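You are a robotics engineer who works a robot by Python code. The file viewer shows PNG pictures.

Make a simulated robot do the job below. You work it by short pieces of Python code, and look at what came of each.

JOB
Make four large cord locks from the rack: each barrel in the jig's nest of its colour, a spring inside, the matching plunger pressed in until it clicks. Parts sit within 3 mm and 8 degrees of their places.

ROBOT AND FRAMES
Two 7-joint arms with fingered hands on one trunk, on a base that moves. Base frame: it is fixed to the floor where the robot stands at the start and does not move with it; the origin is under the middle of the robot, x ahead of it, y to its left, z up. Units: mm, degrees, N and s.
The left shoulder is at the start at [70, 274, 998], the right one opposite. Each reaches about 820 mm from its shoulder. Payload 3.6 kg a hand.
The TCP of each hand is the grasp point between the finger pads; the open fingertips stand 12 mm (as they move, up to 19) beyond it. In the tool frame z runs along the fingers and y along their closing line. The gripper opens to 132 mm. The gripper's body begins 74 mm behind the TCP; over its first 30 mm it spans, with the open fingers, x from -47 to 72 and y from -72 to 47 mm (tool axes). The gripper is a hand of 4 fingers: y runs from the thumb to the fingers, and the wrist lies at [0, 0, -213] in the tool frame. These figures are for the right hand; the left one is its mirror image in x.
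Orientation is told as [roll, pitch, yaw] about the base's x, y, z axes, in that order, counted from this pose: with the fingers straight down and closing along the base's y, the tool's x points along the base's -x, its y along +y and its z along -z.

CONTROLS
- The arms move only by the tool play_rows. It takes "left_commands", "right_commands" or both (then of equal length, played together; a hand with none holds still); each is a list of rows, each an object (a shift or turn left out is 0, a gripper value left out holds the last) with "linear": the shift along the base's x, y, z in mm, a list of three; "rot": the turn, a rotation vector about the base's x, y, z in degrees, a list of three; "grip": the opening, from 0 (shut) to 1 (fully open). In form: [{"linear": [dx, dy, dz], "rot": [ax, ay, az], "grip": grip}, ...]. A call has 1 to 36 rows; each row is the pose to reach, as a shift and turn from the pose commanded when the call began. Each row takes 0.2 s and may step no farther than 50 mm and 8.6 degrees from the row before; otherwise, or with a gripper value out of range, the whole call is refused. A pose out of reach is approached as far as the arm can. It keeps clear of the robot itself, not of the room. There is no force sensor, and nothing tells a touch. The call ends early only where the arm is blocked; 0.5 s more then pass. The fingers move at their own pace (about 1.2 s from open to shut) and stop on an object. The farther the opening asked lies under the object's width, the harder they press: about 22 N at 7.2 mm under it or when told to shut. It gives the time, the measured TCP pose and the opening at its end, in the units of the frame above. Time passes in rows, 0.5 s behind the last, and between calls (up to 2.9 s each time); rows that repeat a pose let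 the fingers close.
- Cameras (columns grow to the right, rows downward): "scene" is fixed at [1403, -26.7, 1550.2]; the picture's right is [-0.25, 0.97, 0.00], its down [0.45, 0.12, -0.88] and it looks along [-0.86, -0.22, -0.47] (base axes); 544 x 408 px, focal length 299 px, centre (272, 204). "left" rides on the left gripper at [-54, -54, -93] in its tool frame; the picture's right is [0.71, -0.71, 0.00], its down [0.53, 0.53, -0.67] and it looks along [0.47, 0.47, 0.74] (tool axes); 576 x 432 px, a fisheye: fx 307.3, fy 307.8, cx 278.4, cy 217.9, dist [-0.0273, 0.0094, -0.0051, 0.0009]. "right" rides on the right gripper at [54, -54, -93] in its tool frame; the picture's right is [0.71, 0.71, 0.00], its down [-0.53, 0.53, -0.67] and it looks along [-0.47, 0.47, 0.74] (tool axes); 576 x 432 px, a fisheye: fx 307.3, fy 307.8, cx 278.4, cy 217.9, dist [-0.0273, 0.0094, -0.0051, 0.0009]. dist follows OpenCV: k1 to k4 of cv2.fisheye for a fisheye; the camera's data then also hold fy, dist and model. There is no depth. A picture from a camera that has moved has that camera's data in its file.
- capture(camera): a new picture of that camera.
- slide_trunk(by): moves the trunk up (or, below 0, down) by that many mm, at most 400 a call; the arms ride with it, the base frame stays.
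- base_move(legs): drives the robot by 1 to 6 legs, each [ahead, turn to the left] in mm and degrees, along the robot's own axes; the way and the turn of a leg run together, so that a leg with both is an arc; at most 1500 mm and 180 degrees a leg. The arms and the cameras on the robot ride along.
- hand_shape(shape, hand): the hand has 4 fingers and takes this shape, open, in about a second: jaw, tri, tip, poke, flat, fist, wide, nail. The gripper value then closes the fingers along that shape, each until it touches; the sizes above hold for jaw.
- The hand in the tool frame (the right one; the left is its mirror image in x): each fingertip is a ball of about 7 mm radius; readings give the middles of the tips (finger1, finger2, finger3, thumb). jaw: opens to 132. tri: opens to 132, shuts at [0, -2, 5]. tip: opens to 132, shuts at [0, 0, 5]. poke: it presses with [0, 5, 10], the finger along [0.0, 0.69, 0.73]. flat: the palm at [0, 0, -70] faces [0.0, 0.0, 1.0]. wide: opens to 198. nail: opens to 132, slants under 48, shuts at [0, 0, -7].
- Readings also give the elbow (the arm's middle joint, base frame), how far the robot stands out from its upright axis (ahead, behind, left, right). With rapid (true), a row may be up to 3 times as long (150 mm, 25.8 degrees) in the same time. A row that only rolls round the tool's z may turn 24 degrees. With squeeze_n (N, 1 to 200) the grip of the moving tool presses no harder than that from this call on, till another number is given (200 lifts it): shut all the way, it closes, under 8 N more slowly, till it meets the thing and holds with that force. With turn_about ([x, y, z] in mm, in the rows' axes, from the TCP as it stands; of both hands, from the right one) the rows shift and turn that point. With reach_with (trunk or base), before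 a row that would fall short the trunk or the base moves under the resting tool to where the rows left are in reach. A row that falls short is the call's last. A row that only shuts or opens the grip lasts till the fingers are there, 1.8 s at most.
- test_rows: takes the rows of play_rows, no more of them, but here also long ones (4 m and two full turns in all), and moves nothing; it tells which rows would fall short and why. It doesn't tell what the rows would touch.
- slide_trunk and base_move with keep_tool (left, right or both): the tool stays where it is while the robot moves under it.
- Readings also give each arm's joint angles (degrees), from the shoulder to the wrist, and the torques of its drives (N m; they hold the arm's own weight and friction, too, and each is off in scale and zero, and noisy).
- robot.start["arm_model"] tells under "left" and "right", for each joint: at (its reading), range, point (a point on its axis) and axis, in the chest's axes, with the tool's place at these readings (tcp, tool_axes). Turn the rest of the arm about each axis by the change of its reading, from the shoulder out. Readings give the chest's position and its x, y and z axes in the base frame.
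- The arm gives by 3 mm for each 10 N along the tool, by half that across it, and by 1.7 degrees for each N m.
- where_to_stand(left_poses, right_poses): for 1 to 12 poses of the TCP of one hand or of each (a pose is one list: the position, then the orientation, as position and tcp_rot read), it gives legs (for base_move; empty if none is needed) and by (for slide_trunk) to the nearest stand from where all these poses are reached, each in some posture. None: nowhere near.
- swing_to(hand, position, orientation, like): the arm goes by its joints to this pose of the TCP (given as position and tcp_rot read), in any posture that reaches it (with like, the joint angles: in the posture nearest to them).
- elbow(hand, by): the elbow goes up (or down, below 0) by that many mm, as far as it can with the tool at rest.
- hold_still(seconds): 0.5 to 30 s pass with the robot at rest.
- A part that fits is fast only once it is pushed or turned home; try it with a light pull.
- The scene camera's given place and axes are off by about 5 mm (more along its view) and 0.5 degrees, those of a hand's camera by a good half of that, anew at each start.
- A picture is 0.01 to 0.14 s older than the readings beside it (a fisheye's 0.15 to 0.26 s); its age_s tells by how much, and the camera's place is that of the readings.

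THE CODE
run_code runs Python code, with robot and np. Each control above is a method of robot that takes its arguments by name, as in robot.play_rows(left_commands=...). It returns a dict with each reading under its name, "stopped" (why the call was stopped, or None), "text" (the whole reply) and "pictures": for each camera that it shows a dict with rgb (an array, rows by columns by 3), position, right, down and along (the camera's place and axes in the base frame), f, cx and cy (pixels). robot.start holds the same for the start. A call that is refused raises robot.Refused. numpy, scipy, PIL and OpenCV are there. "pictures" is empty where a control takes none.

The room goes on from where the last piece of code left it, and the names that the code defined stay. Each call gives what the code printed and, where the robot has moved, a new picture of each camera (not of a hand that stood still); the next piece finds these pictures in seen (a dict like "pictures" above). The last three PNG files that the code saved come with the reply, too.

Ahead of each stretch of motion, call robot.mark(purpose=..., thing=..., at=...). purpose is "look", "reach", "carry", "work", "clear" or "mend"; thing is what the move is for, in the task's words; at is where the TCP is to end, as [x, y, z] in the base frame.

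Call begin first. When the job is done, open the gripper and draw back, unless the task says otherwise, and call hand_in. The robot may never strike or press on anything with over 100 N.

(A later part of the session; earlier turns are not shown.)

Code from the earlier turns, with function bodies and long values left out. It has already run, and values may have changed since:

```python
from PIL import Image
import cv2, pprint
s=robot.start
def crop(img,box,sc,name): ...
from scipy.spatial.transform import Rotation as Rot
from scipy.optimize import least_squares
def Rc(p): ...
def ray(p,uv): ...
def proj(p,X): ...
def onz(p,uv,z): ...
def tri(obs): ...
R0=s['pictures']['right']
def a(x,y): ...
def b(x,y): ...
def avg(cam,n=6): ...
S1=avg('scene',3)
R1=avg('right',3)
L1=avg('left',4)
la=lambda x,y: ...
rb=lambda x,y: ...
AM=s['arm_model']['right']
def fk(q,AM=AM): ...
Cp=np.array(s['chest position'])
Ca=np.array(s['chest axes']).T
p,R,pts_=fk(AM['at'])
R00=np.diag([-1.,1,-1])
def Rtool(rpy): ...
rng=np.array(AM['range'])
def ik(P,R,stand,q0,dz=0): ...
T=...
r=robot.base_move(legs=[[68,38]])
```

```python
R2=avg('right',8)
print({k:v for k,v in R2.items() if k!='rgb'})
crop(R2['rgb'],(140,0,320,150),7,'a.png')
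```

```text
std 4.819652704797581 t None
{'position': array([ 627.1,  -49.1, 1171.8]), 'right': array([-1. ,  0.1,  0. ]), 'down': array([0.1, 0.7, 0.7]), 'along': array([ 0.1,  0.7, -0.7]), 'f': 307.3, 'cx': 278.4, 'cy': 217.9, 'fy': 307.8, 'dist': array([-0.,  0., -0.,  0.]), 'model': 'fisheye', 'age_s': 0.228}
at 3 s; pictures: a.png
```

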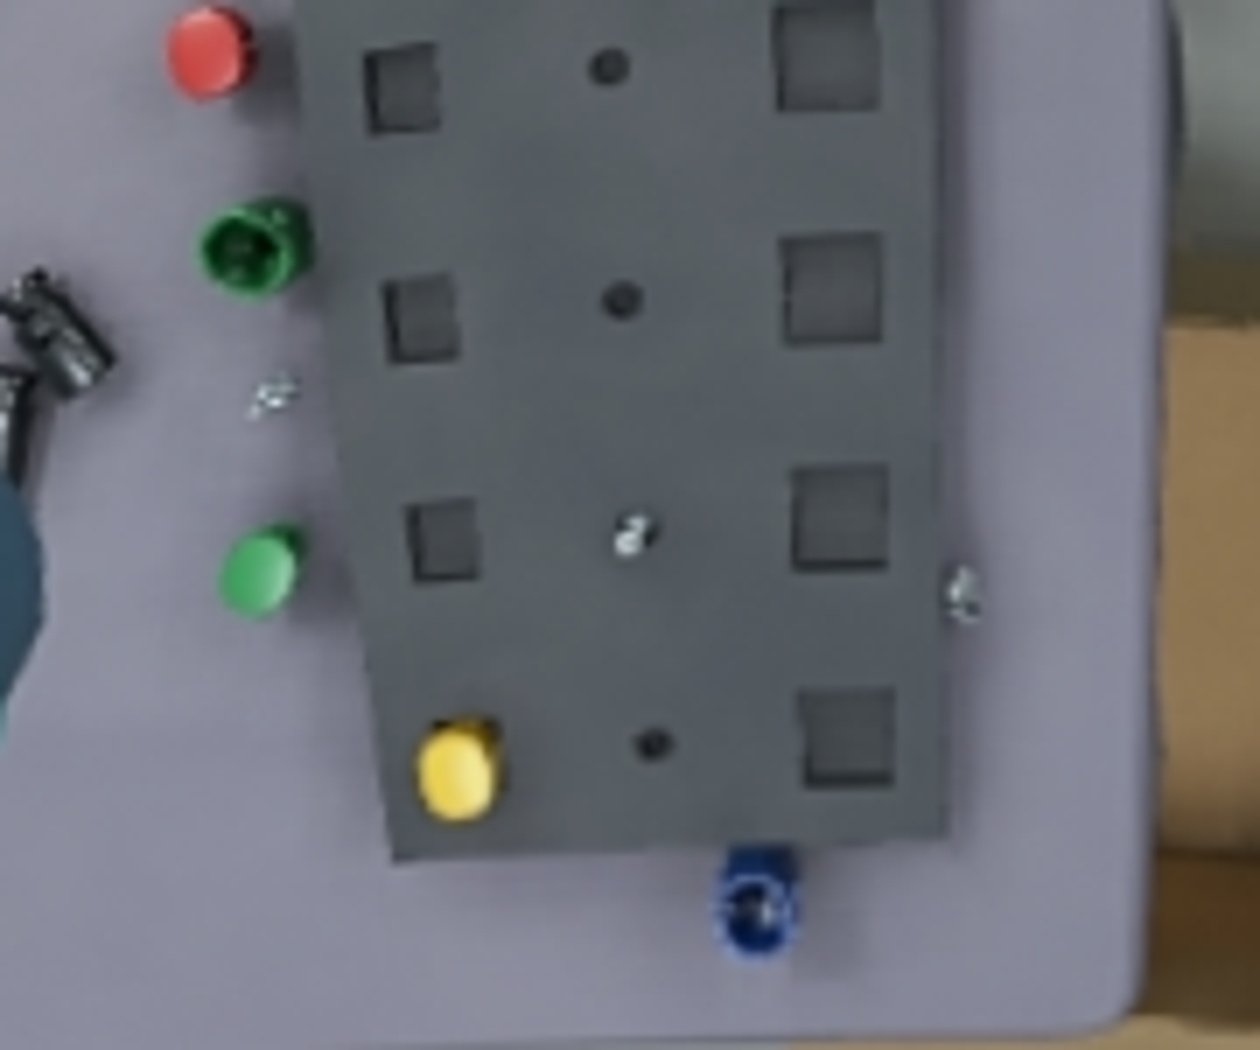

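```python
np.set_printoptions(precision=2,suppress=True,linewidth=150)
cmd={'p':np.array([635.2,25.8,1080.0]),'R':Rtool([0,0,38.5]),'g':1.0}
last={}
log=[]
def yaw_of(R): return Rot.from_matrix(R@R00.T).as_euler('xyz',degrees=True)
def mkrows(poses):
    rows=[]
    for p,R,g in poses:
        d={'linear':[float(x) for x in (np.array(p)-cmd['p'])],'rot':[float(x) for x in Rot.from_matrix(R@cmd['R'].T).as_rotvec(degrees=True)]}
        if g is not None: d['grip']=float(np.clip(g,0,1))
        rows.append(d)
    return rows
def show(r):
    print('t',r.get('t'),'stop',r['stopped'],'| pos',r['right_position'],'rot',r['right_tcp_rot'],'w',r['right_gripper_width'],'| cmd',cmd['p'],yaw_of(cmd['R']))
    print('  tips',r['right_fingertips'],'q',r['right_joint angles'],'tq',r['right_joint torques'])
def play(poses,**kw):
    global last
    r=robot.play_rows(right_commands=mkrows(poses),**kw)
    cmd['p']=np.array(poses[-1][0],float);cmd['R']=poses[-1][1]
    for p,R,g in poses:
        if g is not None: cmd['g']=g
    last=r;log.append({k:v for k,v in r.items() if k!='pictures'})
    show(r)
    if r['stopped']: print(r['text'])
    return r
def path(wps,yaw=None,g=None,v=40,w=8,rad=25,gwin=(0,1),ywin=(0,1),rp=(0,0),nmin=1):
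    """smooth path through waypoints with rounded corners, eased; yaw and grip change on the way"""
    P=[cmd['p']]+[np.array(x,float) for x in wps]
    pts=[P[0]]
    for i in range(1,len(P)-1):
        a_,b_,c_=P[i-1],P[i],P[i+1]
        la_,lc=np.linalg.norm(b_-a_),np.linalg.norm(c_-b_)
        r1=min(rad,la_*.5);r2=min(rad,lc*.5)
        s_=b_+(a_-b_)/la_*r1;e_=b_+(c_-b_)/lc*r2
        for t in np.linspace(0,1,12): pts.append((1-t)**2*s_+2*t*(1-t)*b_+t*t*e_)
    pts.append(P[-1]);pts=np.array(pts)
    L=np.r_[0,np.cumsum(np.linalg.norm(np.diff(pts,axis=0),axis=1))]
    e0=yaw_of(cmd['R']);y0=cmd.get('yaw',e0[2]);y1=y0 if yaw is None else yaw
    g0=cmd['g']
    for n in range(nmin,37):
        t=np.arange(1,n+1)/n;sm=0.35*t+0.65*(3*t*t-2*t**3)
        out=[]
        for ti,si in zip(t,sm):
            p=np.array([np.interp(si*L[-1],L,pts[:,k]) for k in range(3)])
            fy=np.clip((ti-ywin[0])/(ywin[1]-ywin[0]),0,1);fg=np.clip((ti-gwin[0])/(gwin[1]-gwin[0]),0,1)
            e=[e0[0]+(rp[0]-e0[0])*fy,e0[1]+(rp[1]-e0[1])*fy,y0+(y1-y0)*fy]
            out.append((p,Rtool(e),None if g is None else (g0+(g-g0)*fg if gwin[1]>gwin[0]+.01 else g)))
        pp=np.array([cmd['p']]+[o[0] for o in out]);RR=[cmd['R']]+[o[1] for o in out]
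        if np.linalg.norm(np.diff(pp,axis=0),axis=1).max()<=v and max(np.degrees(Rot.from_matrix(RR[i+1]@RR[i].T).magnitude()) for i in range(n))<=w: break
    return out,y1
def go(wps,yaw=None,g=None,test=False,kw={},**k):
    out,y1=path(wps,yaw,g,**k)
    if test: 
        print(len(out),robot.test_rows(right_commands=mkrows(out))['text']);return
    r=play(out,**kw);cmd['yaw']=y1;return r
cmd['yaw']=38.5
go([[680,85,850]],test=True)
robot.mark(purpose="reach",thing="blue barrel",at=[680,85,850])
r=go([[680,85,850]],v=45)
V={}
def snap(name,n=8):
    p=avg('right',n);p['tcp']=np.array(last['right_position']);p['rot']=np.array(last['right_tcp_rot']);p['cmdp']=cmd['p'].copy();p['cmdR']=cmd['R'].copy();p['tips']=np.array(last['right_fingertips']);V[name]=p;return p
p=snap('A1')
Image.fromarray(p['rgb']).resize((1440,1080),Image.BICUBIC).save('a.png')
```

```text
8 every row is in reach
right fingertips at the last pose, as now bent (base frame): [[623.0, 39.0, 847.0], [634.0, 140.0, 847.0], [735.0, 129.0, 847.0], [724.0, 27.0, 847.0]]
t 5.5 stop None | pos [680.5, 82.0, 853.0] rot [0.0, 0.0, 38.5] w 132.0 | cmd [680.  85. 850.] [ 0.   0.  38.5]
  tips [[72.1, -0.1, 5.1], [-0.6, 72.1, 5.4], [-71.6, 0.1, 5.8], [0.2, -72.8, 4.9]] q [106.0, 70.6, -90.1, 93.3, -72.1, 84.8, 132.7] tq [13.11, 3.26, 5.29, -1.36, 0.07, 0.33, 0.06]
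std 5.145523687280654 t None
at 5 s; pictures: scene, right, a.png
```

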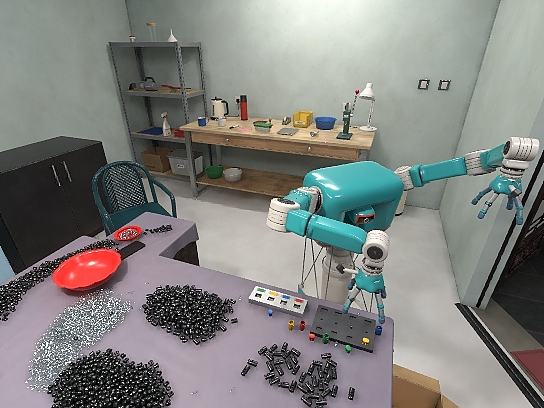

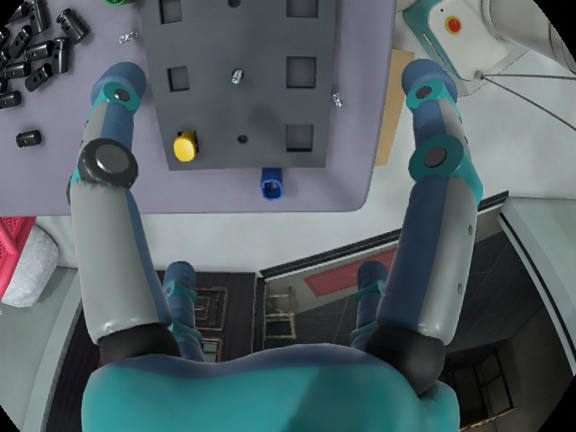

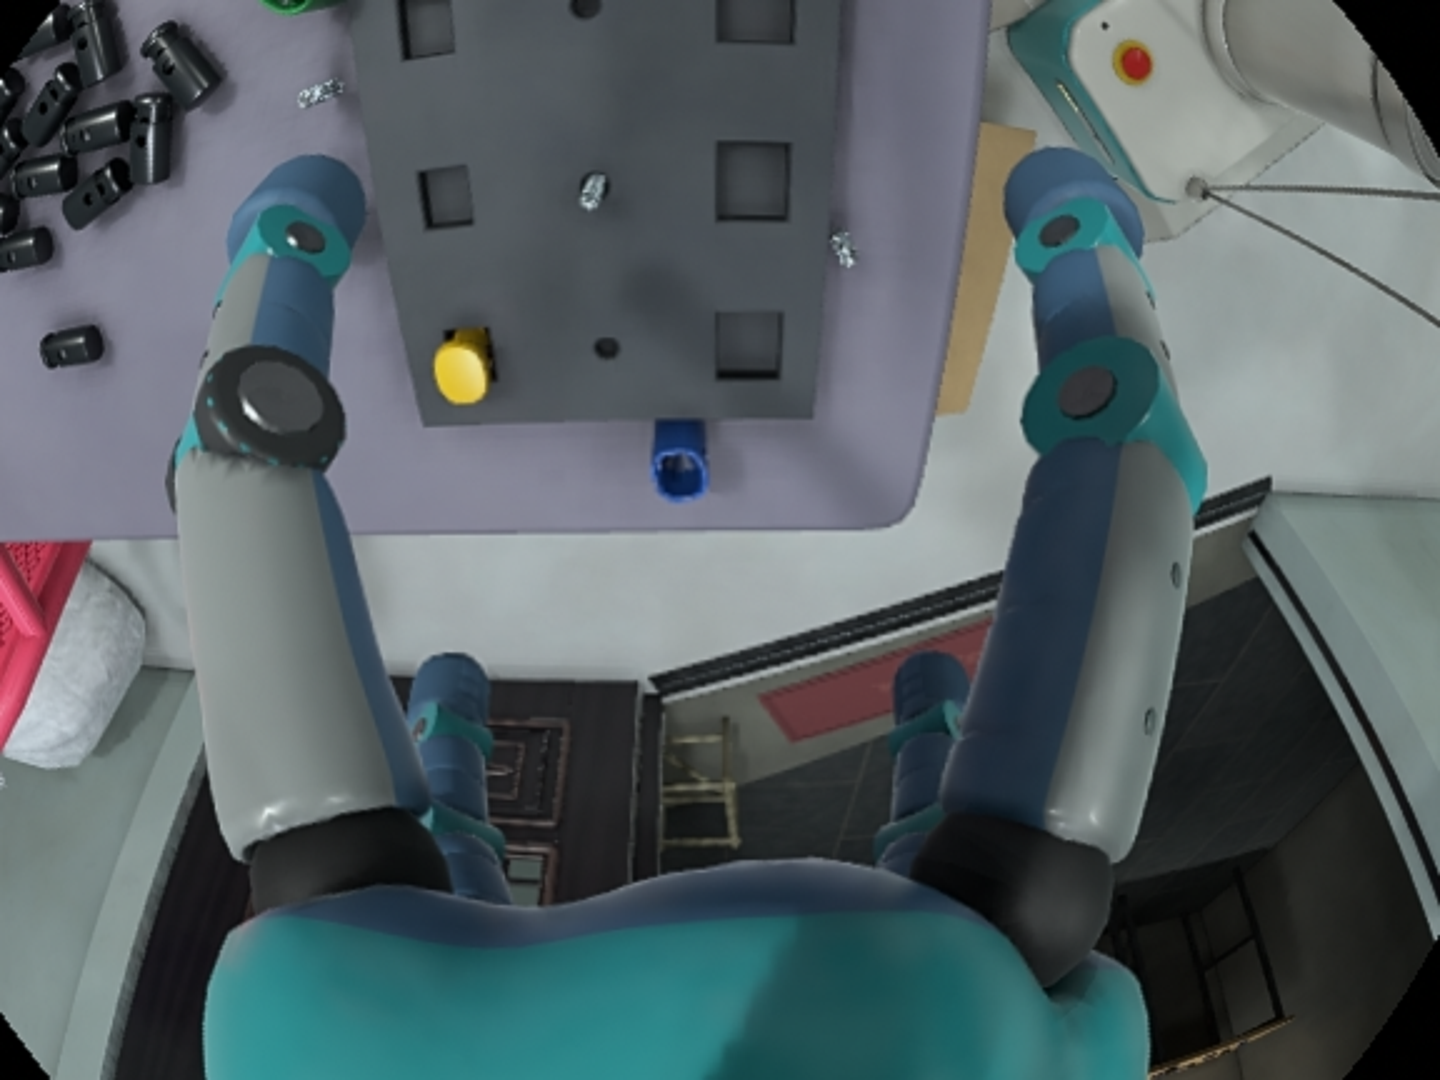

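```python
print(last['text'])
for nm,p,t,e in [('R0',R0,s['right_position'],s['right_tcp_rot']),('R2',R2,[635.2,25.8,1080],[0,0,38.5]),('A1',V['A1'],V['A1']['tcp'],V['A1']['rot']),('A1b',seen['right'],V['A1']['tcp'],V['A1']['rot'])]:
    R=Rtool(e);print(nm,p['position'],R.T@(p['position']-t),np.round(R.T@Rc(p),4).tolist())
p=snap('A1',24)
def cropz(p,c,hw,sc,name=None,gain=1.0):
    x0=int(round(c[0]))-hw;y0=int(round(c[1]))-hw
    im=cv2.warpAffine(p['rgb'],np.array([[1/sc,0,x0+.5/sc-.5],[0,1/sc,y0+.5/sc-.5]]),(2*hw*sc,2*hw*sc),flags=cv2.INTER_CUBIC|cv2.WARP_INVERSE_MAP)
    im=(255*(im/255.)**(1/gain)).astype(np.uint8)
    if name: Image.fromarray(im).save(name)
    return im
ims=[cropz(p,c,25,10,gain=1.4) for c in [(272,185),(186,146),(237,76),(338,99),(128,38),(299,138)]]
Image.fromarray(np.vstack([np.hstack(ims[:3]),np.hstack(ims[3:])])).save('a.png')
```

```text
t: 5.5
left_position: [373.8, 478.1, 1067.5]
left_tcp_rot: [0.0, 0.1, 38.5]
left_gripper_width: 132.1
left_shape: jaw
left_fingertips: [[-73.1, -0.3, 4.8], [0.7, 73.5, 4.6], [73.3, 0.0, 3.8], [0.1, -73.2, 5.3]]
left_joint angles: [121.1, 48.3, -70.4, 62.3, -70.4, 115.5, -43.6]
left_joint torques: [13.03, 2.52, 4.68, -1.44, -0.16, -0.03, 0.01]
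left_elbow: [118.0, 485.9, 1148.3]
right_position: [680.5, 82.0, 853.0]
right_tcp_rot: [0.0, 0.0, 38.5]
right_gripper_width: 132.0
right_shape: jaw
right_fingertips: [[72.1, -0.1, 5.1], [-0.6, 72.1, 5.4], [-71.6, 0.1, 5.8], [0.2, -72.8, 4.9]]
right_joint angles: [106.0, 70.6, -90.1, 93.3, -72.1, 84.8, 132.7]
right_joint torques: [13.11, 3.26, 5.29, -1.36, 0.07, 0.33, 0.06]
right_elbow: [606.8, -199.9, 1087.5]
right joints allow a turn about the tool's z of: [40.0, -300.0]
trunk travel left (down, up): [-250.0, 426.0]
robot x, y, heading: [83.3, -0.2, 38.4]
stands out: [608.0, 253.0, 428.0, 556.0]
chest position: [106.9, 17.8, 969.9]
chest axes: [[0.7743, 0.6171, -0.14], [-0.6232, 0.782, 0.0], [0.1095, 0.0872, 0.9901]]
R0 [ 393.8 -376.1 1171.7] [ 55.06 -53.6  -91.7 ] [[0.7077, -0.5255, -0.4722], [0.7065, 0.5266, 0.4728], [0.0002, -0.6682, 0.744]]
R2 [ 627.1  -49.1 1171.8] [ 52.97 -53.57 -91.8 ] [[0.7089, -0.5251, -0.4709], [0.7053, 0.5263, 0.4749], [-0.0016, -0.6688, 0.7434]]
A1 [671.6   6.1 946.7] [ 54.21 -53.86 -93.7 ] [[0.7084, -0.5259, -0.4708], [0.7058, 0.526, 0.4745], [-0.0018, -0.6684, 0.7438]]
A1b [671.6   6.1 946.7] [ 54.21 -53.86 -93.7 ] [[0.7084, -0.5259, -0.4708], [0.7058, 0.526, 0.4745], [-0.0018, -0.6684, 0.7438]]
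std 4.3906158875592505 t None
at 5 s; pictures: a.png
```

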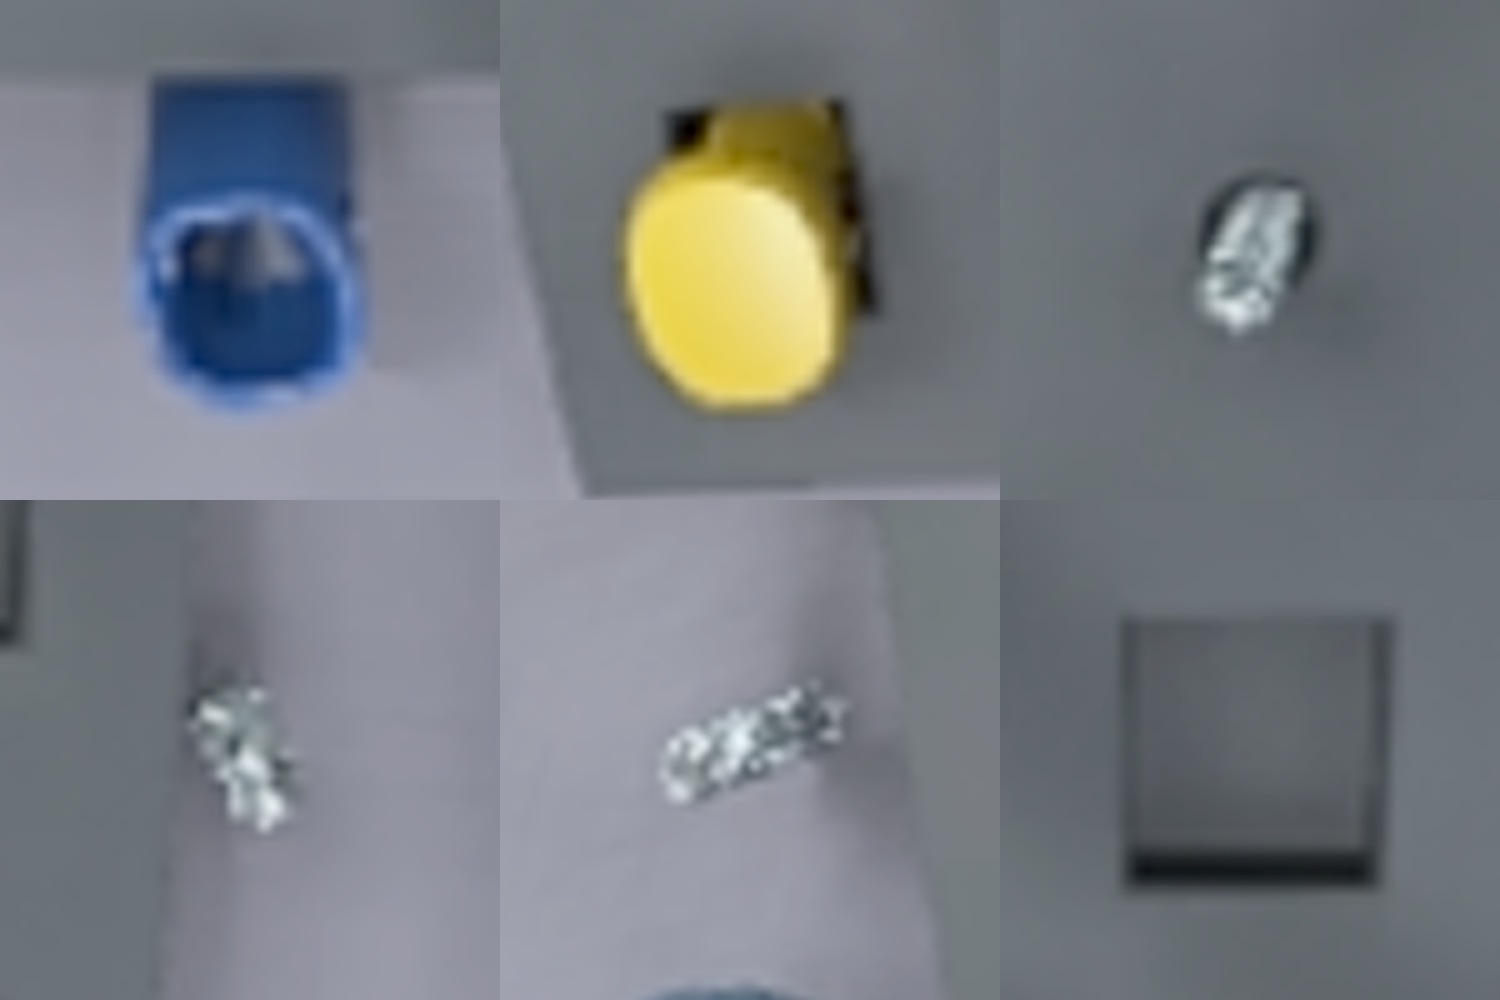

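```python
from PIL import ImageDraw
def ortho(p,c,z,hw,res=0.1,gain=1.0,grid=None,hh=None):
    # top view: image right = +y, image down = +x (as seen from the scene side)
    hh=hh or hw
    ys=c[1]+(np.arange(int(2*hw/res))+.5)*res-hw; xs=c[0]+(np.arange(int(2*hh/res))+.5)*res-hh
    Y,X=np.meshgrid(ys,xs)
    uv=proj(p,np.stack([X,Y,np.full_like(X,z)],-1)).astype(np.float32)
    im=cv2.remap(p['rgb'],uv[...,0],uv[...,1],cv2.INTER_CUBIC)
    im=(255*(im/255.)**(1/gain)).astype(np.uint8)
    if grid:
        I=Image.fromarray(im);d=ImageDraw.Draw(I,'RGBA')
        for y in np.arange(np.ceil(ys[0]/grid)*grid,ys[-1],grid):
            u=(y-ys[0])/res;d.line([(u,0),(u,I.size[1])],fill=(255,255,0,70));d.text((u+2,2),'%g'%y,fill=(255,255,0))
        for x in np.arange(np.ceil(xs[0]/grid)*grid,xs[-1],grid):
            v=(x-xs[0])/res;d.line([(0,v),(I.size[0],v)],fill=(255,255,0,70));d.text((2,v+2),'%g'%x,fill=(255,255,0))
        im=np.array(I)
    return im
V['R0']=avg0=R1;V['R2']=R2
ims=[ortho(V[k],(700,70),752,90,0.25,1.4,20) for k in ['R0','R2','A1']]+[ortho(S1,(700,70),752,90,0.25,1.4,20)]
Image.fromarray(np.vstack([np.hstack(ims[:2]),np.hstack(ims[2:])])).save('a.png')
```

```text
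at 5 s; pictures: a.png
```

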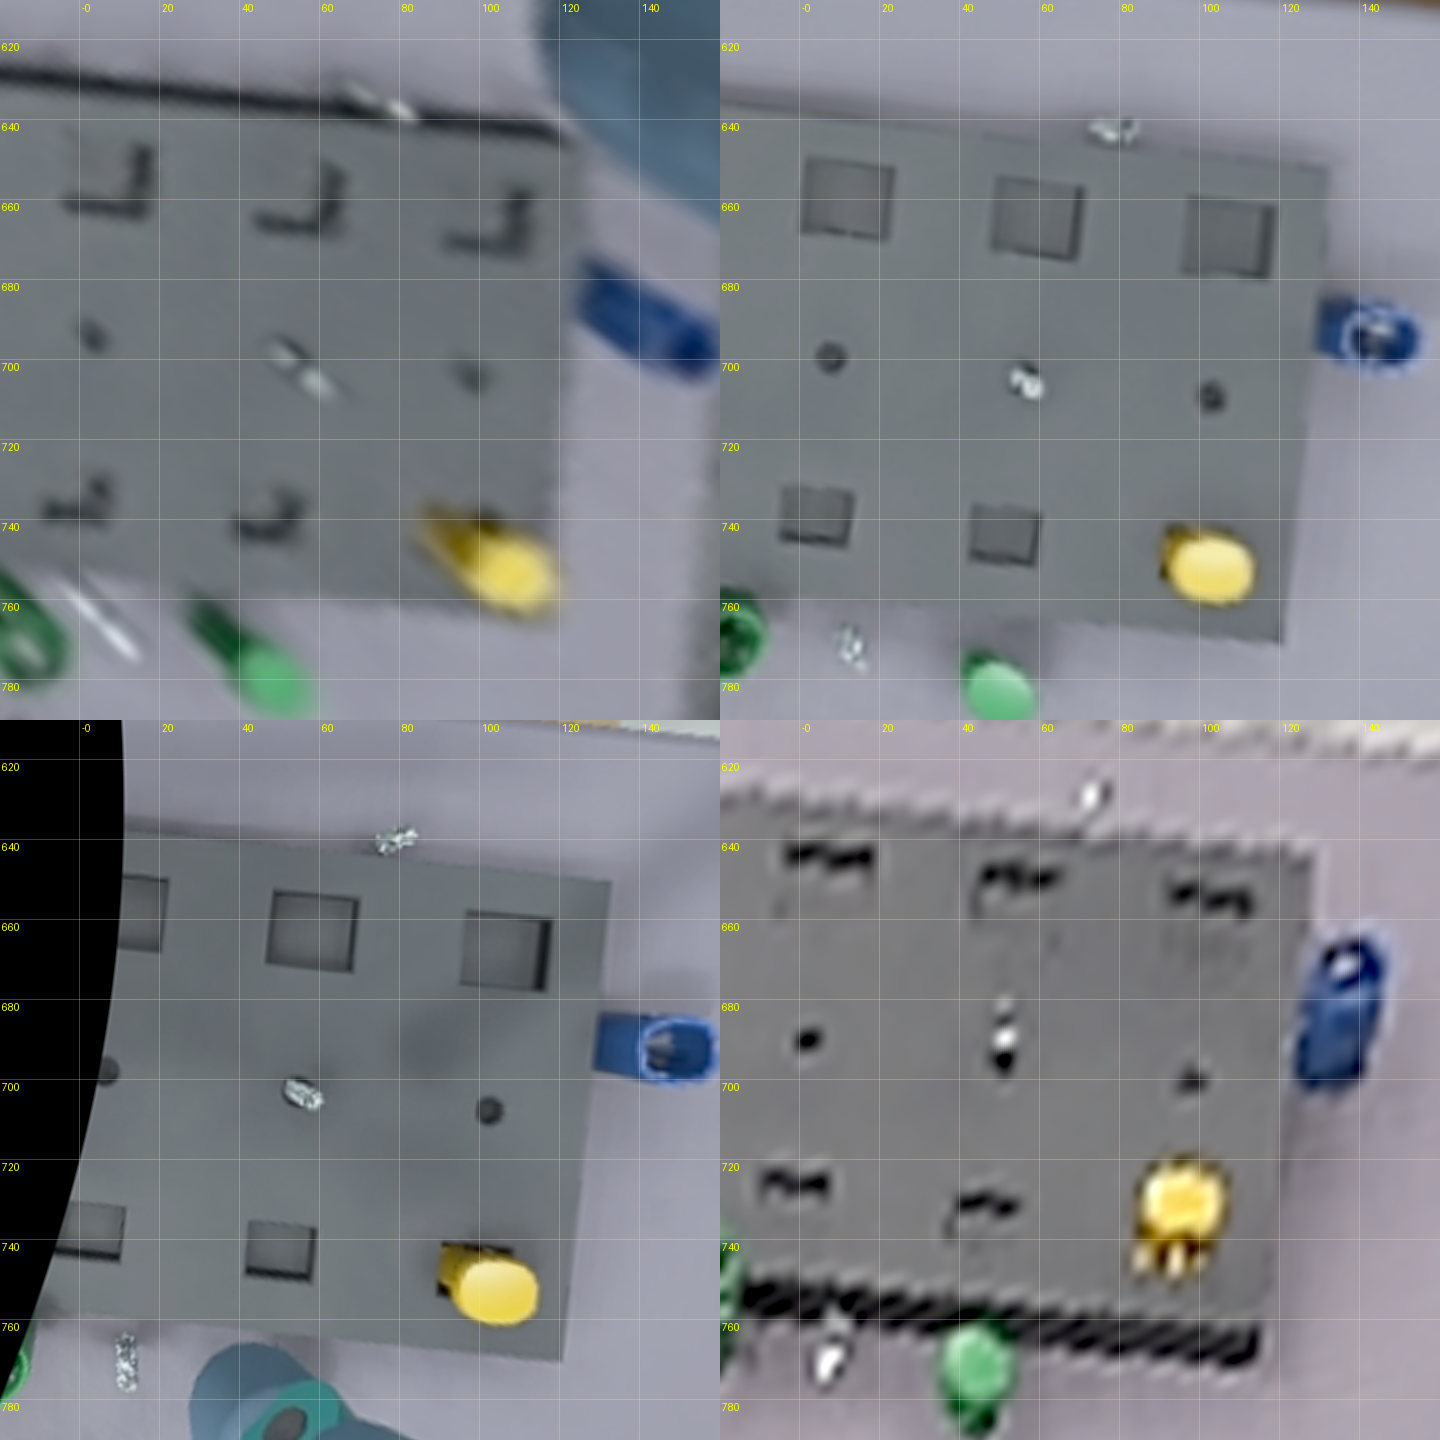

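```python
bb=lambda x,y:(140+(x+.5)/7-.5,(y+.5)/7-.5)
print('blue rim',tri([(R2,bb(757,915)),(V['A1'],(247+251/10-.5,160+302/10-.5)),(R1,b(1022,982))]))
print('blue rim',tri([(R2,bb(757,915)),(V['A1'],(247+251/10-.5,160+302/10-.5))]))
go([[690,130,825]],yaw=84,test=True)
robot.mark(purpose="reach",thing="blue barrel",at=[690,130,825])
r=go([[690,130,825]],yaw=84)
p=snap('A2',16)
Image.fromarray(p['rgb']).resize((1440,1080),Image.BICUBIC).save('a.png')
```

```text
blue rim (array([693.04, 145.51, 754.76]), [array([0.8, 0.7]), array([-1.1, -2.2]), array([-0. ,  0.3])])
blue rim (array([691.39, 137.69, 768.53]), [array([ 0.3, -0.1]), array([-0.6,  0.2])])
6 every row is in reach
right fingertips at the last pose, as now bent (base frame): [[681.0, 57.0, 822.0], [617.0, 136.0, 822.0], [696.0, 201.0, 822.0], [761.0, 121.0, 822.0]]
t 7.1 stop None | pos [687.6, 128.0, 827.4] rot [0.3, 0.2, 84.1] w 132.0 | cmd [690. 130. 825.] [ 0.  0. 84.]
  tips [[72.1, -0.1, 5.1], [-0.6, 72.1, 5.4], [-71.6, 0.1, 5.8], [0.2, -72.8, 4.9]] q [101.2, 61.3, -86.4, 83.7, -75.2, 85.0, 86.6] tq [13.76, 4.19, 5.11, -0.36, -0.04, 0.17, 0.08]
std 5.705445634211154 t None
at 7 s; pictures: scene, right, a.png
```

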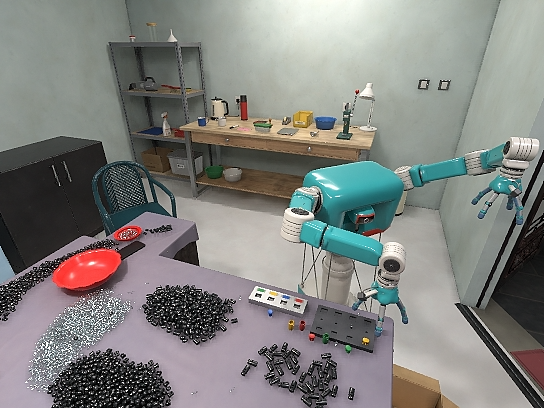

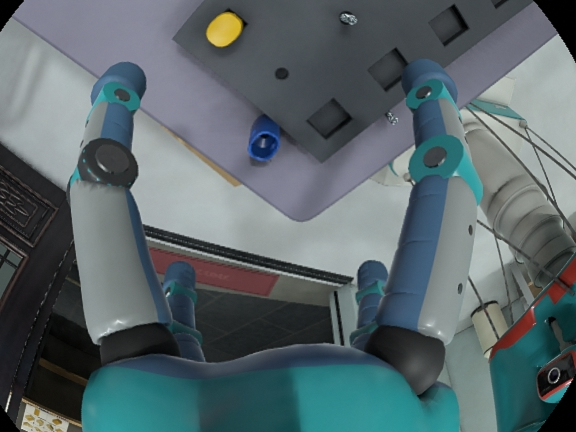

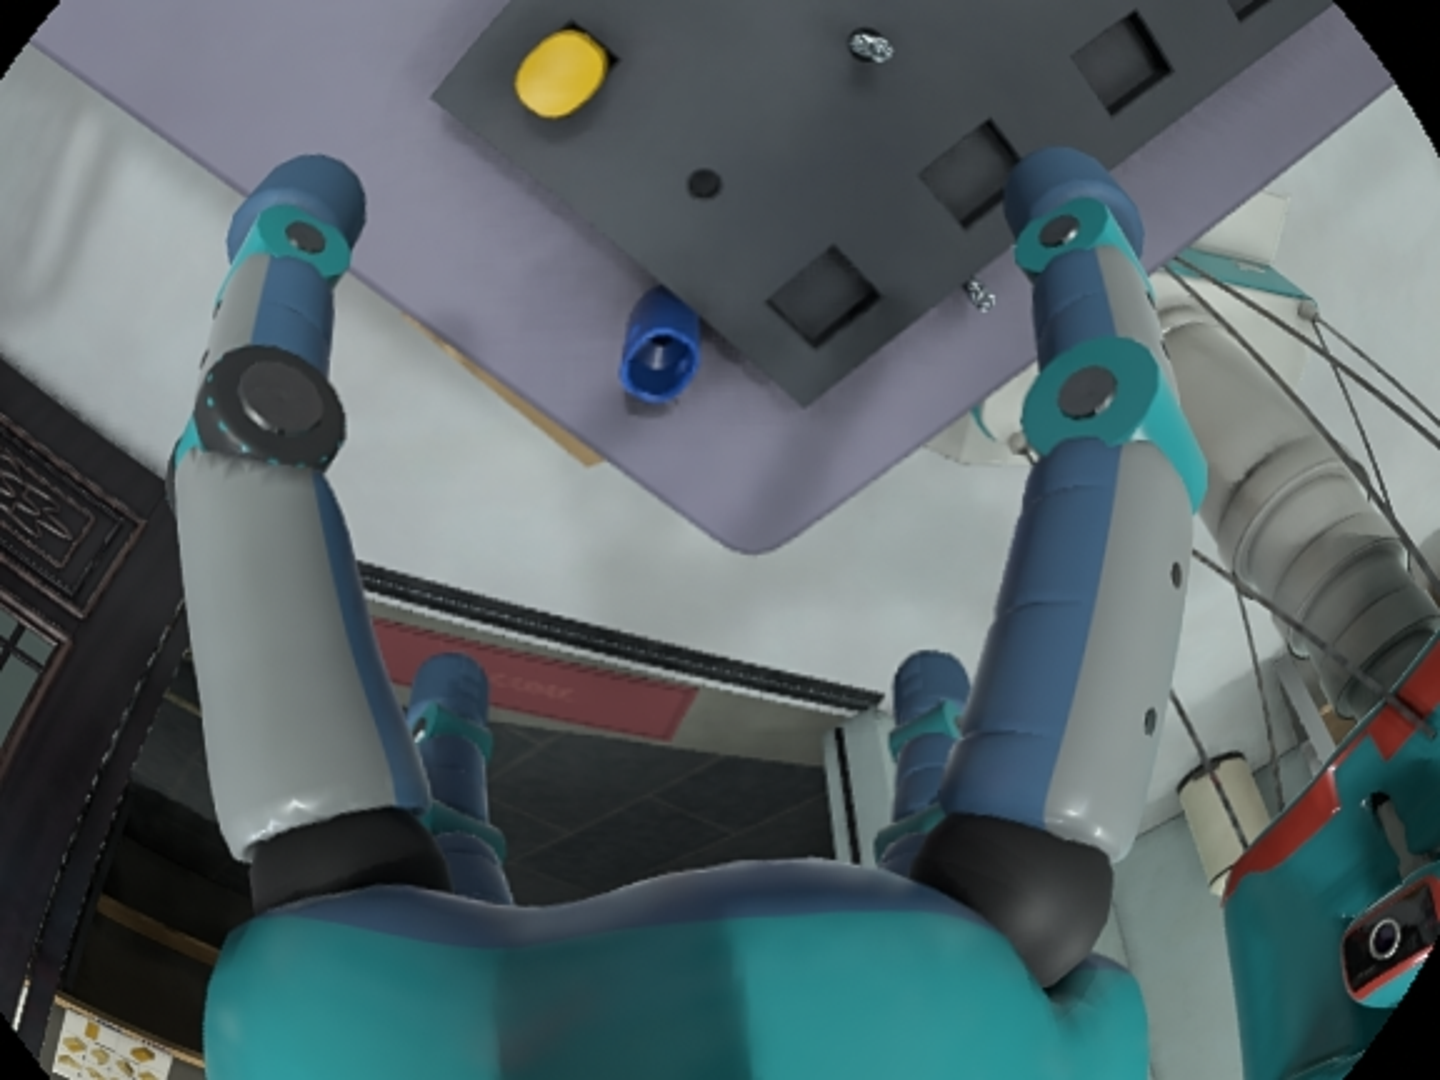

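```python
p=V['A2'];print(p['position'],p['position']-Rtool(p['rot'])@np.array([54,-54,-93]))
ims=[cropz(p,c,30,12,gain=1.5) for c in [(264,138),(225,30)]]
Image.fromarray(np.hstack(ims)).save('a.png')
ims=[ortho(V[k],(708,75),752,72,0.15,1.6,10,hh=70) for k in ['A1','A2']]
Image.fromarray(np.hstack(ims)).save('b.png')
```

```text
[739.2  70.1 918.6] [690.52 129.09 825.7 ]
at 7 s; pictures: a.png, b.png
```

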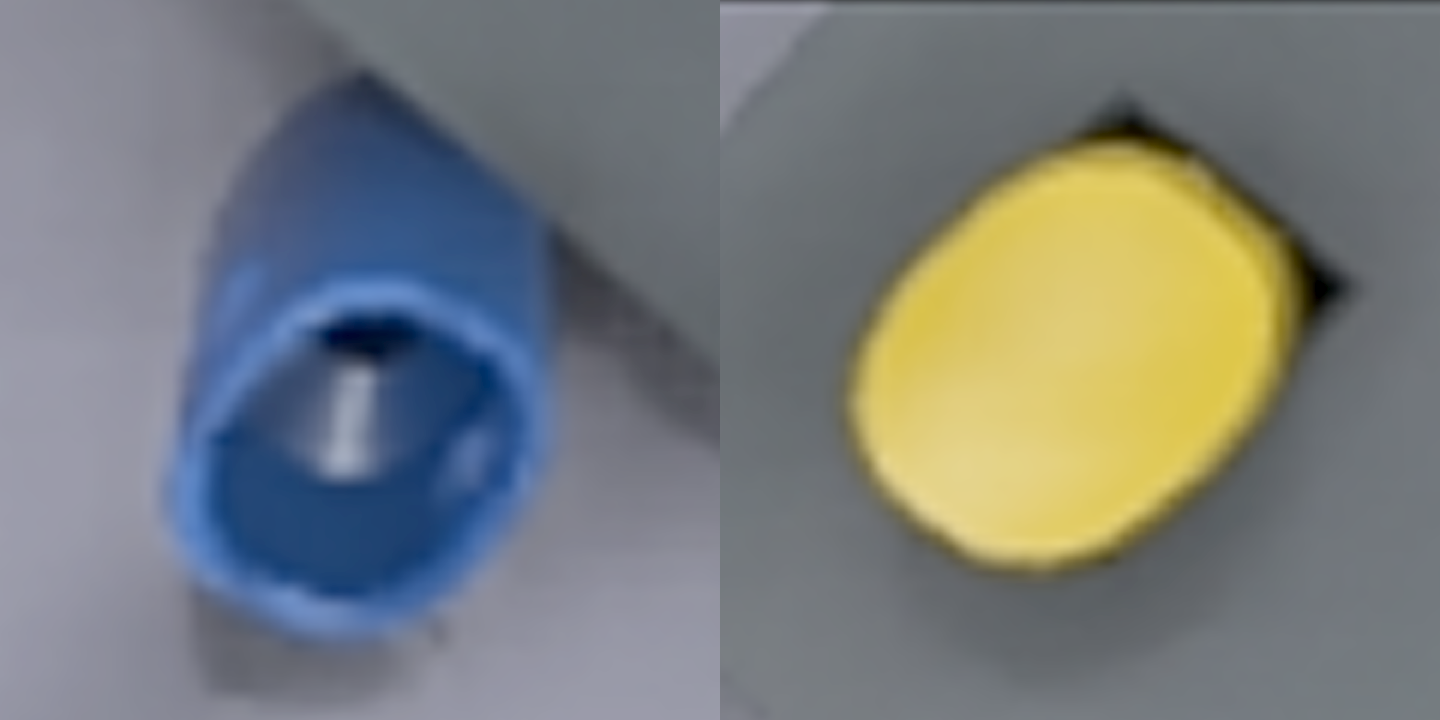

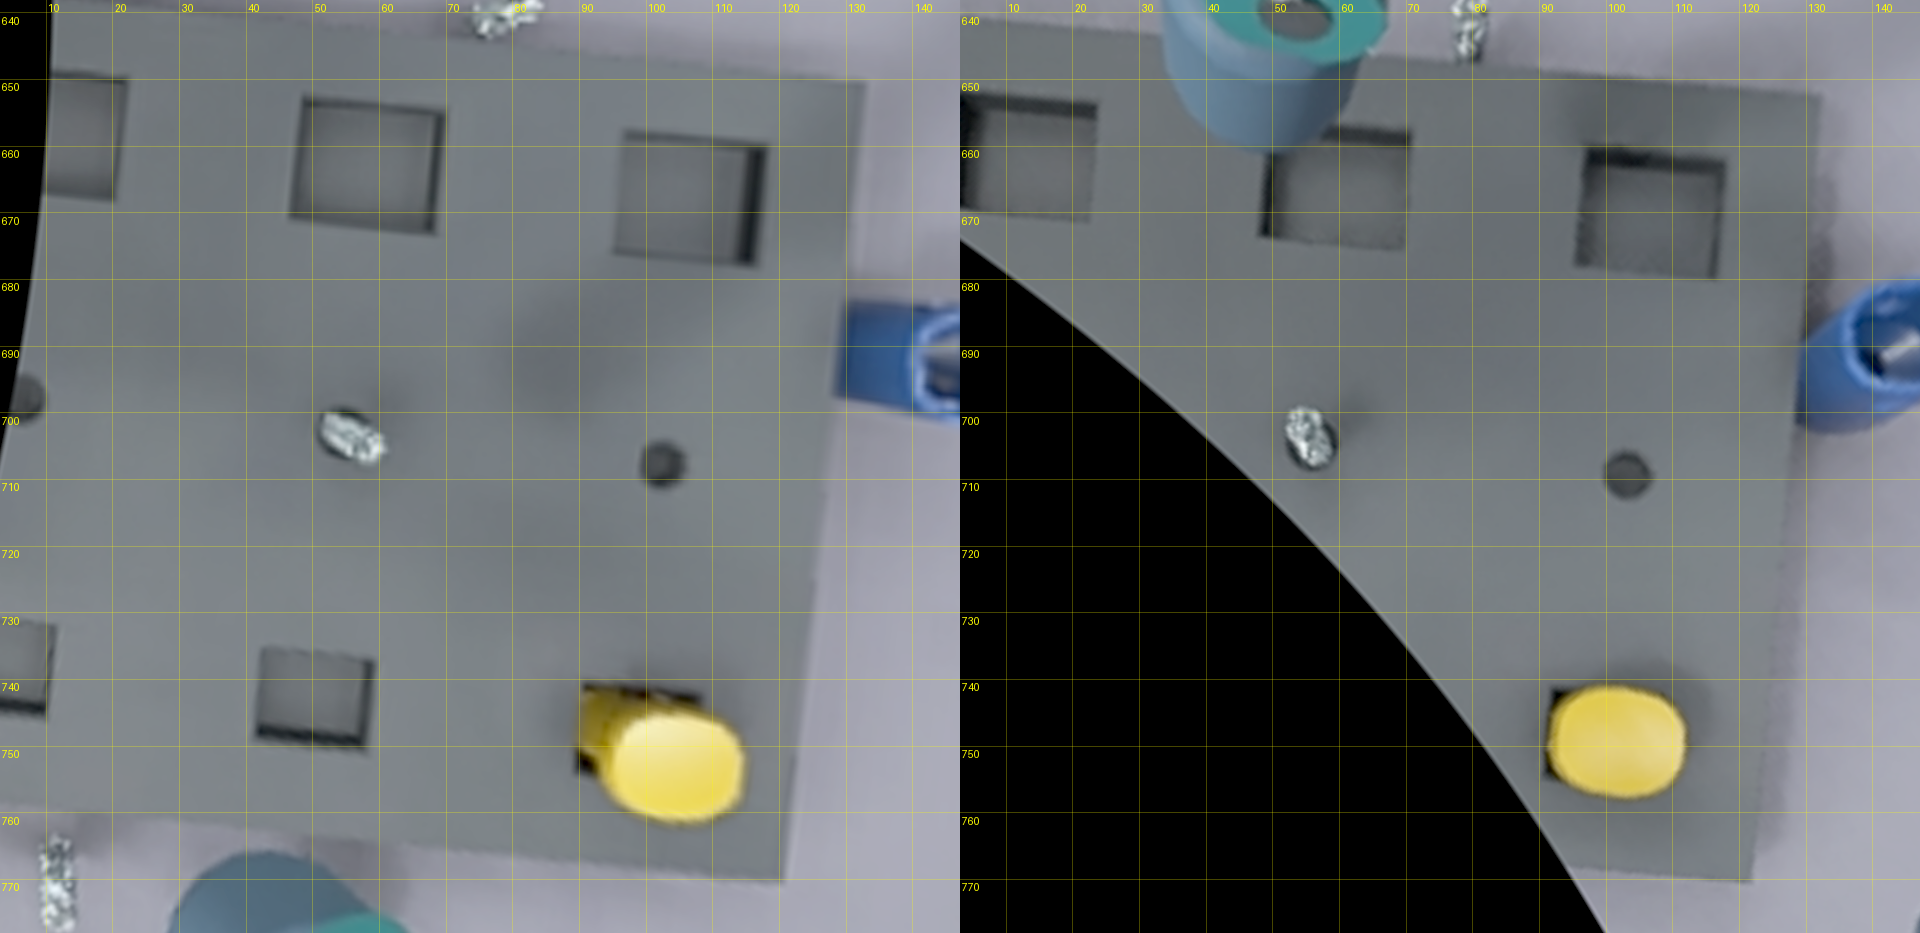

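```python
def o2uv(p,c,z,hw,res,u,v,hh=None):
    hh=hh or hw
    return proj(p,[c[0]-hh+(v+.5)*res,c[1]-hw+(u+.5)*res,z])
OBS={}  # view -> {name:uv}
A1p={'D':(867,82),'C':(785,884),'b4TL':(623,128),'b4TR':(769,144),'b4BR':(758,268),'b4BL':(611,253),'b3TL':(302,94),'b3TR':(448,109),'b3BR':(436,237),'b3BL':(288,219),'b2TR':(129,76),'b2BR':(116,203),'h4':(663,464),'p3TL':(260,646),'p3TR':(376,659),'p3BR':(367,753),'p3BL':(253,740),'p2TR':(57,624),'p2BR':(46,718),'p4TL':(583,682),'p4BL':(574,772)}
A2p={'D':(1822,94),'C':(1752,882),'b4TL':(1585,144),'b4TR':(1727,159),'b4BR':(1717,279),'b4BL':(1574,266),'b3TR':(1413,129),'b3BR':(1405,250),'b3BL':(1258,236),'b2TR':(1098,102),'b2BR':(1090,221),'h4':(1628,475),'p4TL':(1551,688),'p4BL':(1544,778)}
OBS['A1']={k:o2uv(V['A1'],(708,75),752,72,.15,u,v,70) for k,(u,v) in A1p.items()}
OBS['A2']={k:o2uv(V['A2'],(708,75),752,72,.15,u-960,v,70) for k,(u,v) in A2p.items()}
R2p={'D':(946,837),'C':(393,862),'h4':(653,743),'h2':(622,300),'h1':(609,67),'b4TL':(894,688),'b4TR':(892,787),'b4BR':(804,788),'b4BL':(799,690),'b3TL':(888,465),'b3TR':(886,571),'b3BR':(793,572),'b3BL':(791,467),'b2TL':(882,231),'b2TR':(882,343),'b2BR':(784,347),'b2BL':(780,236),'b1TR':(878,110),'b1BR':(777,112),'p3TL':(474,498),'p3TR':(480,580),'p3BR':(413,584),'p3BL':(406,503),'p2TL':(453,273),'p2TR':(459,359),'p2BR':(390,365),'p2BL':(383,280),'p1TL':(435,41),'p1TR':(440,129),'p1BR':(368,136),'p1BL':(363,49)}
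OBS['R2']={k:np.array(bb(*v)) for k,v in R2p.items()}
def rackpt(n,d):
    # d: pitch,rowb,rowp,bx,by,px,py,hx,hy
    if n in 'ABCD': return np.array([{'A':-1,'D':-1,'B':1,'C':1}[n]*d[7],{'A':-1,'B':-1,'C':1,'D':1}[n]*d[8],0])
    i=int(n[1]);y=(i-2.5)*d[0]
    if n[0]=='h': return np.array([0,y,0])
    sx=-1 if n[2]=='T' else 1; sy=-1 if n[3]=='L' else 1
    if n[0]=='b': return np.array([-d[1]+sx*d[3],y+sy*d[4],0])
    return np.array([d[2]+sx*d[5],y+sy*d[6],0])
def Rz(a): return Rot.from_euler('z',a,degrees=True).as_matrix()
def corr(p,m,e=np.zeros(6),fs=0):
    q=dict(p);R=Rc(p)
    q['position']=p['position']+R@m[:3]+e[:3]
    R2_=Rot.from_rotvec(np.radians(e[3:])).as_matrix()@R@Rot.from_rotvec(np.radians(m[3:6])).as_matrix()
    q['right'],q['down'],q['along']=R2_.T
    q['f']=p['f']*(1+fs)
    if 'fy' in p:q['fy']=p['fy']*(1+fs)
    return q
names=['R2','A1','A2']
def res(x,usef=False):
    m=x[:6];rk=x[6:10];d=x[10:19];fs=x[19];out=[m[:3]/2.5,m[3:]/0.3,[fs/(0.02 if usef else 1e-5)]]
    for i,n in enumerate(names):
        e=x[20+6*i:26+6*i];q=corr(V[n],m,e,fs)
        X=np.array([Rz(rk[3])@rackpt(k,d)+rk[:3] for k in OBS[n]])
        out+= [((proj(q,X)-np.array(list(OBS[n].values())))/0.25).ravel(),e[:3]/1.0,e[3:]/0.12]
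    return np.concatenate(out)
x0=np.r_[np.zeros(6),700,30,752,-6,48,40,40,9.3,11,7,8.6,60,100,0,np.zeros(18)]
for usef in [False,True]:
    r=least_squares(res,x0,args=(usef,));x=r.x
    sd=np.sqrt(np.diag(np.linalg.inv(r.jac.T@r.jac)))
    print('cost',2*r.cost,len(r.fun));print('mount',x[:6],sd[:6]);print('rack',x[6:10],sd[6:10]);print('d',x[10:19],'fs',x[19]*100,sd[19]*100);print(x[20:].reshape(-1,6))
```

```text
cost 151.90640585738885 157
mount [1.17 1.77 1.6  0.09 0.11 0.13] [1.55 2.04 2.13 0.13 0.21 0.24]
rack [698.95  32.85 753.02  -5.7 ] [1.59 1.57 2.88 0.3 ]
d [47.63 39.68 39.74  9.25 10.95  6.89  8.6  59.46 95.46] fs -4.825230505471657e-07 0.0009999986562234328
[[-0.16 -0.56  0.2  -0.03 -0.    0.22]
 [ 0.56  0.92 -1.57 -0.11 -0.01  0.22]
 [-0.4  -0.37  1.37  0.06  0.11 -0.45]]
cost 151.82610069062656 157
mount [1.17 1.78 1.61 0.08 0.11 0.13] [1.55 2.04 2.13 0.14 0.21 0.24]
rack [699.    32.68 753.01  -5.69] [1.6  1.68 2.88 0.3 ]
d [47.71 39.74 39.8   9.26 10.97  6.91  8.61 59.56 95.61] fs -0.1660882635663193 0.5811831169000024
[[-0.18 -0.52  0.2  -0.02 -0.    0.23]
 [ 0.59  0.89 -1.57 -0.11 -0.01  0.22]
 [-0.41 -0.37  1.37  0.06  0.11 -0.45]]
at 7 s; pictures: none, as the robot has not moved
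```

```python
mount=x[:6].copy()
Rct=np.array([[0.7084,-0.5256,-0.4712],[0.7059,0.5263,0.4741],[-0.0011,-0.6685,0.7437]])
u_,_,vt=np.linalg.svd(Rct);Rct=u_@vt
def toolcam(p,m=None):
    q=dict(p);q['position']=np.array([54.,-54,-93]);q['right'],q['down'],q['along']=Rct.T
    return corr(q,mount if m is None else m)
def ballsil(q,c,r,n=60):
    d=np.array(c)-q['position'];L=np.linalg.norm(d);d/=L
    a_=np.cross(d,[0.3,0.2,1]);a_/=np.linalg.norm(a_);b_=np.cross(d,a_);t=np.linspace(0,2*np.pi,n)
    sa=r/L;ca=np.sqrt(1-sa*sa)
    return proj(q,q['position']+100*(ca*d+sa*(np.outer(np.cos(t),a_)+np.outer(np.sin(t),b_))))
def overlay(p,c,hw,sc,curves,gain=1.4):
    im=cropz(p,c,hw,sc,gain=gain);I=Image.fromarray(im);d=ImageDraw.Draw(I)
    x0=int(round(c[0]))-hw;y0=int(round(c[1]))-hw
    for cv,col in curves:
        pts=[((u-x0+.5)*sc-.5,(v-y0+.5)*sc-.5) for u,v in cv]
        d.line(pts,fill=col,width=1)
    return np.array(I)
p=V['A1'];tips=[[72.5,0,5],[0,72.5,5],[-72.5,0,5],[0,-72.5,5]]
ims=[]
for t in tips:
    q=toolcam(p);q0=toolcam(p,np.zeros(6))
    ims.append(overlay(p,proj(q,t),45,8,[(ballsil(q,t,7),(255,0,0)),(ballsil(q0,t,7),(255,255,0))]))
Image.fromarray(np.vstack([np.hstack([ims[3],ims[0]]),np.hstack([ims[2],ims[1]])])).save('a.png')
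```

```text
at 7 s; pictures: a.png
```

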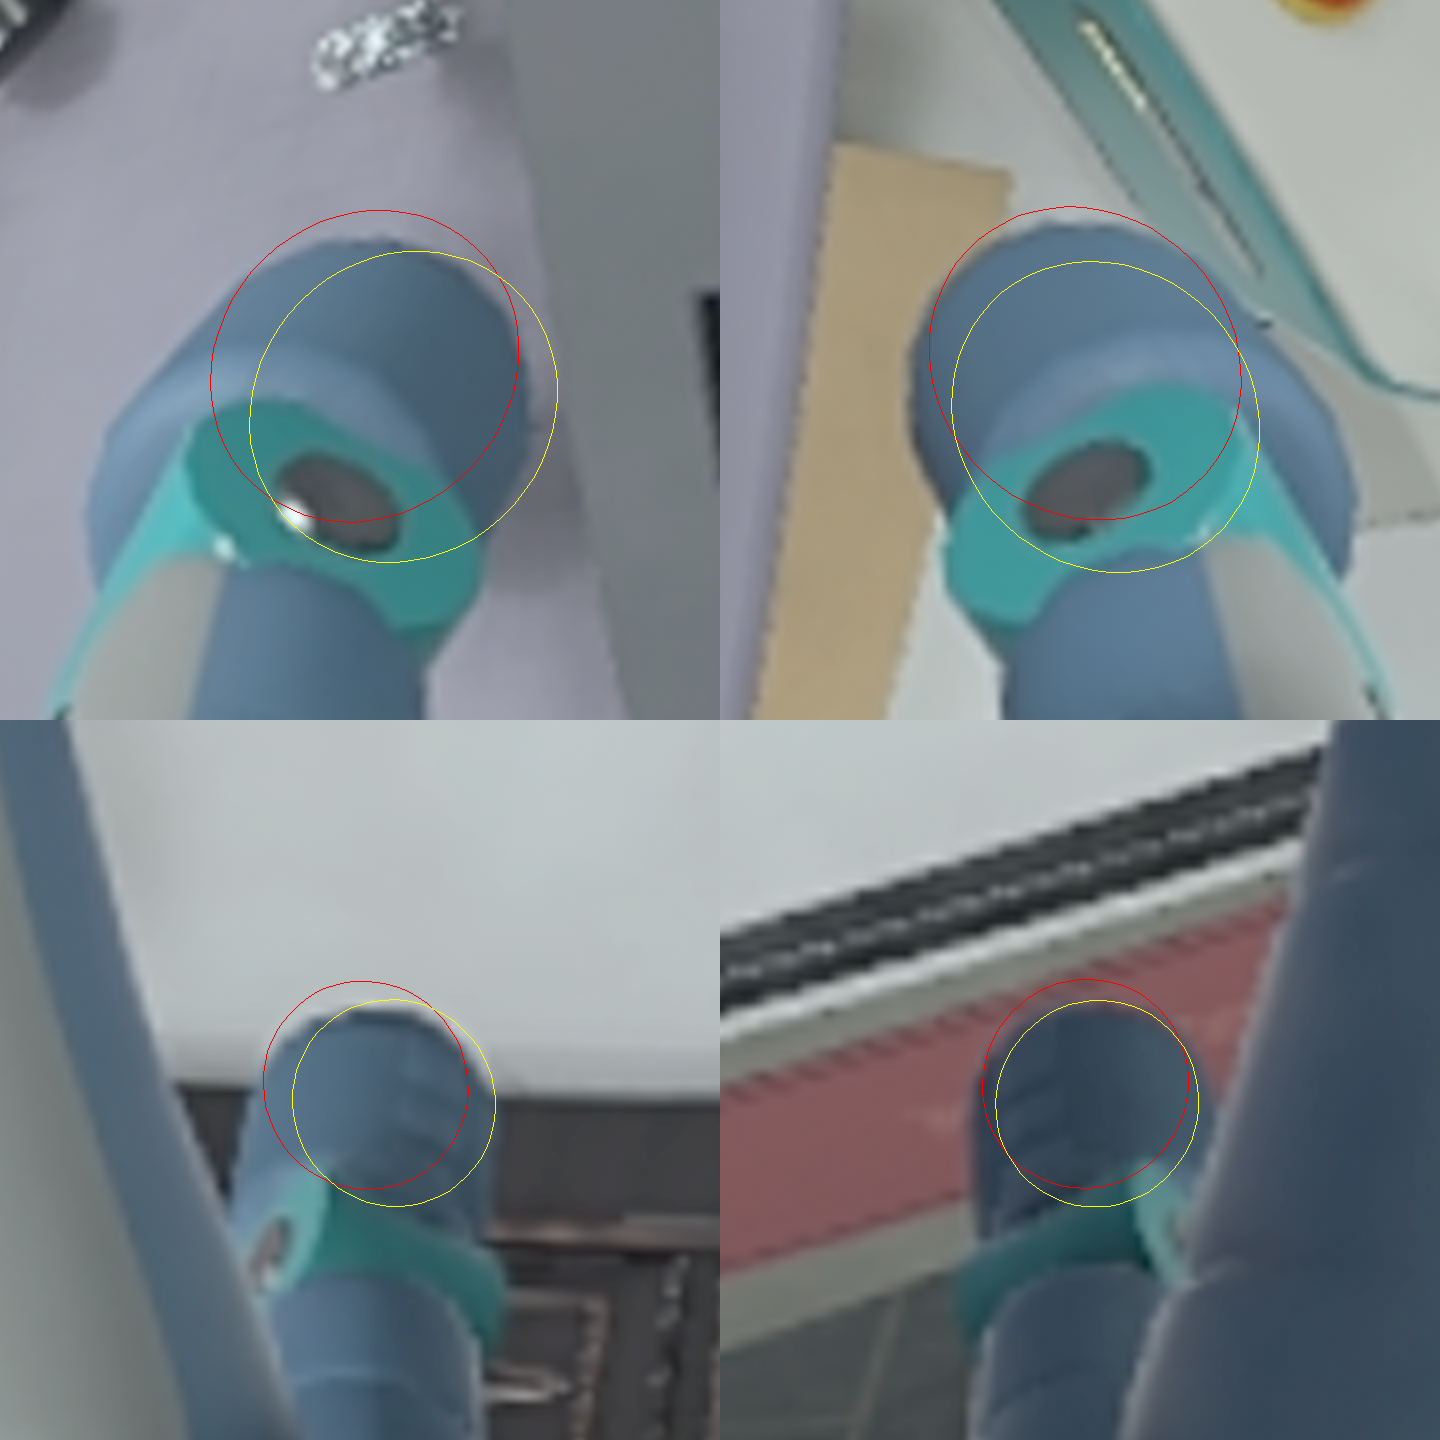

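```python
r=least_squares(res,x0,args=(False,));x=r.x;mount=x[:6].copy();rk=x[6:10].copy();rd=x[10:19].copy()
Q={n:corr(V[n],mount,x[20+6*i:26+6*i]) for i,n in enumerate(names)}
Xb,e=tri([(Q['A1'],(247+251/10-.5,160+302/10-.5)),(Q['A2'],(234+361/12-.5,108+461/12-.5)),(Q['R2'],bb(757,915))]);print(Xb,e)
Xy,e=tri([(Q['A1'],(161+232/10-.5,121+293/10-.5)),(Q['A2'],(195+347/12-.5,0+362/12-.5)),(Q['R2'],bb(457,773))]);print(Xy,e)
ims=[ortho(Q[k],Xb,Xb[2],16,0.066,1.5,5) for k in ['A1','A2','R2']]
ims2=[ortho(Q[k],Xy,Xy[2],16,0.066,1.2,5) for k in ['A1','A2','R2']]
Image.fromarray(np.vstack([np.hstack(ims),np.hstack(ims2)])).save('a.png')
```

```text
[689.47 140.57 766.09] [array([ 0.3, -0.2]), array([ 0.2, -0.2]), array([-0.1,  0.2])]
[745.46  99.81 764.93] [array([ 0. , -0.4]), array([ 0.3, -0.3]), array([-0. ,  0.3])]
at 7 s; pictures: a.png
```

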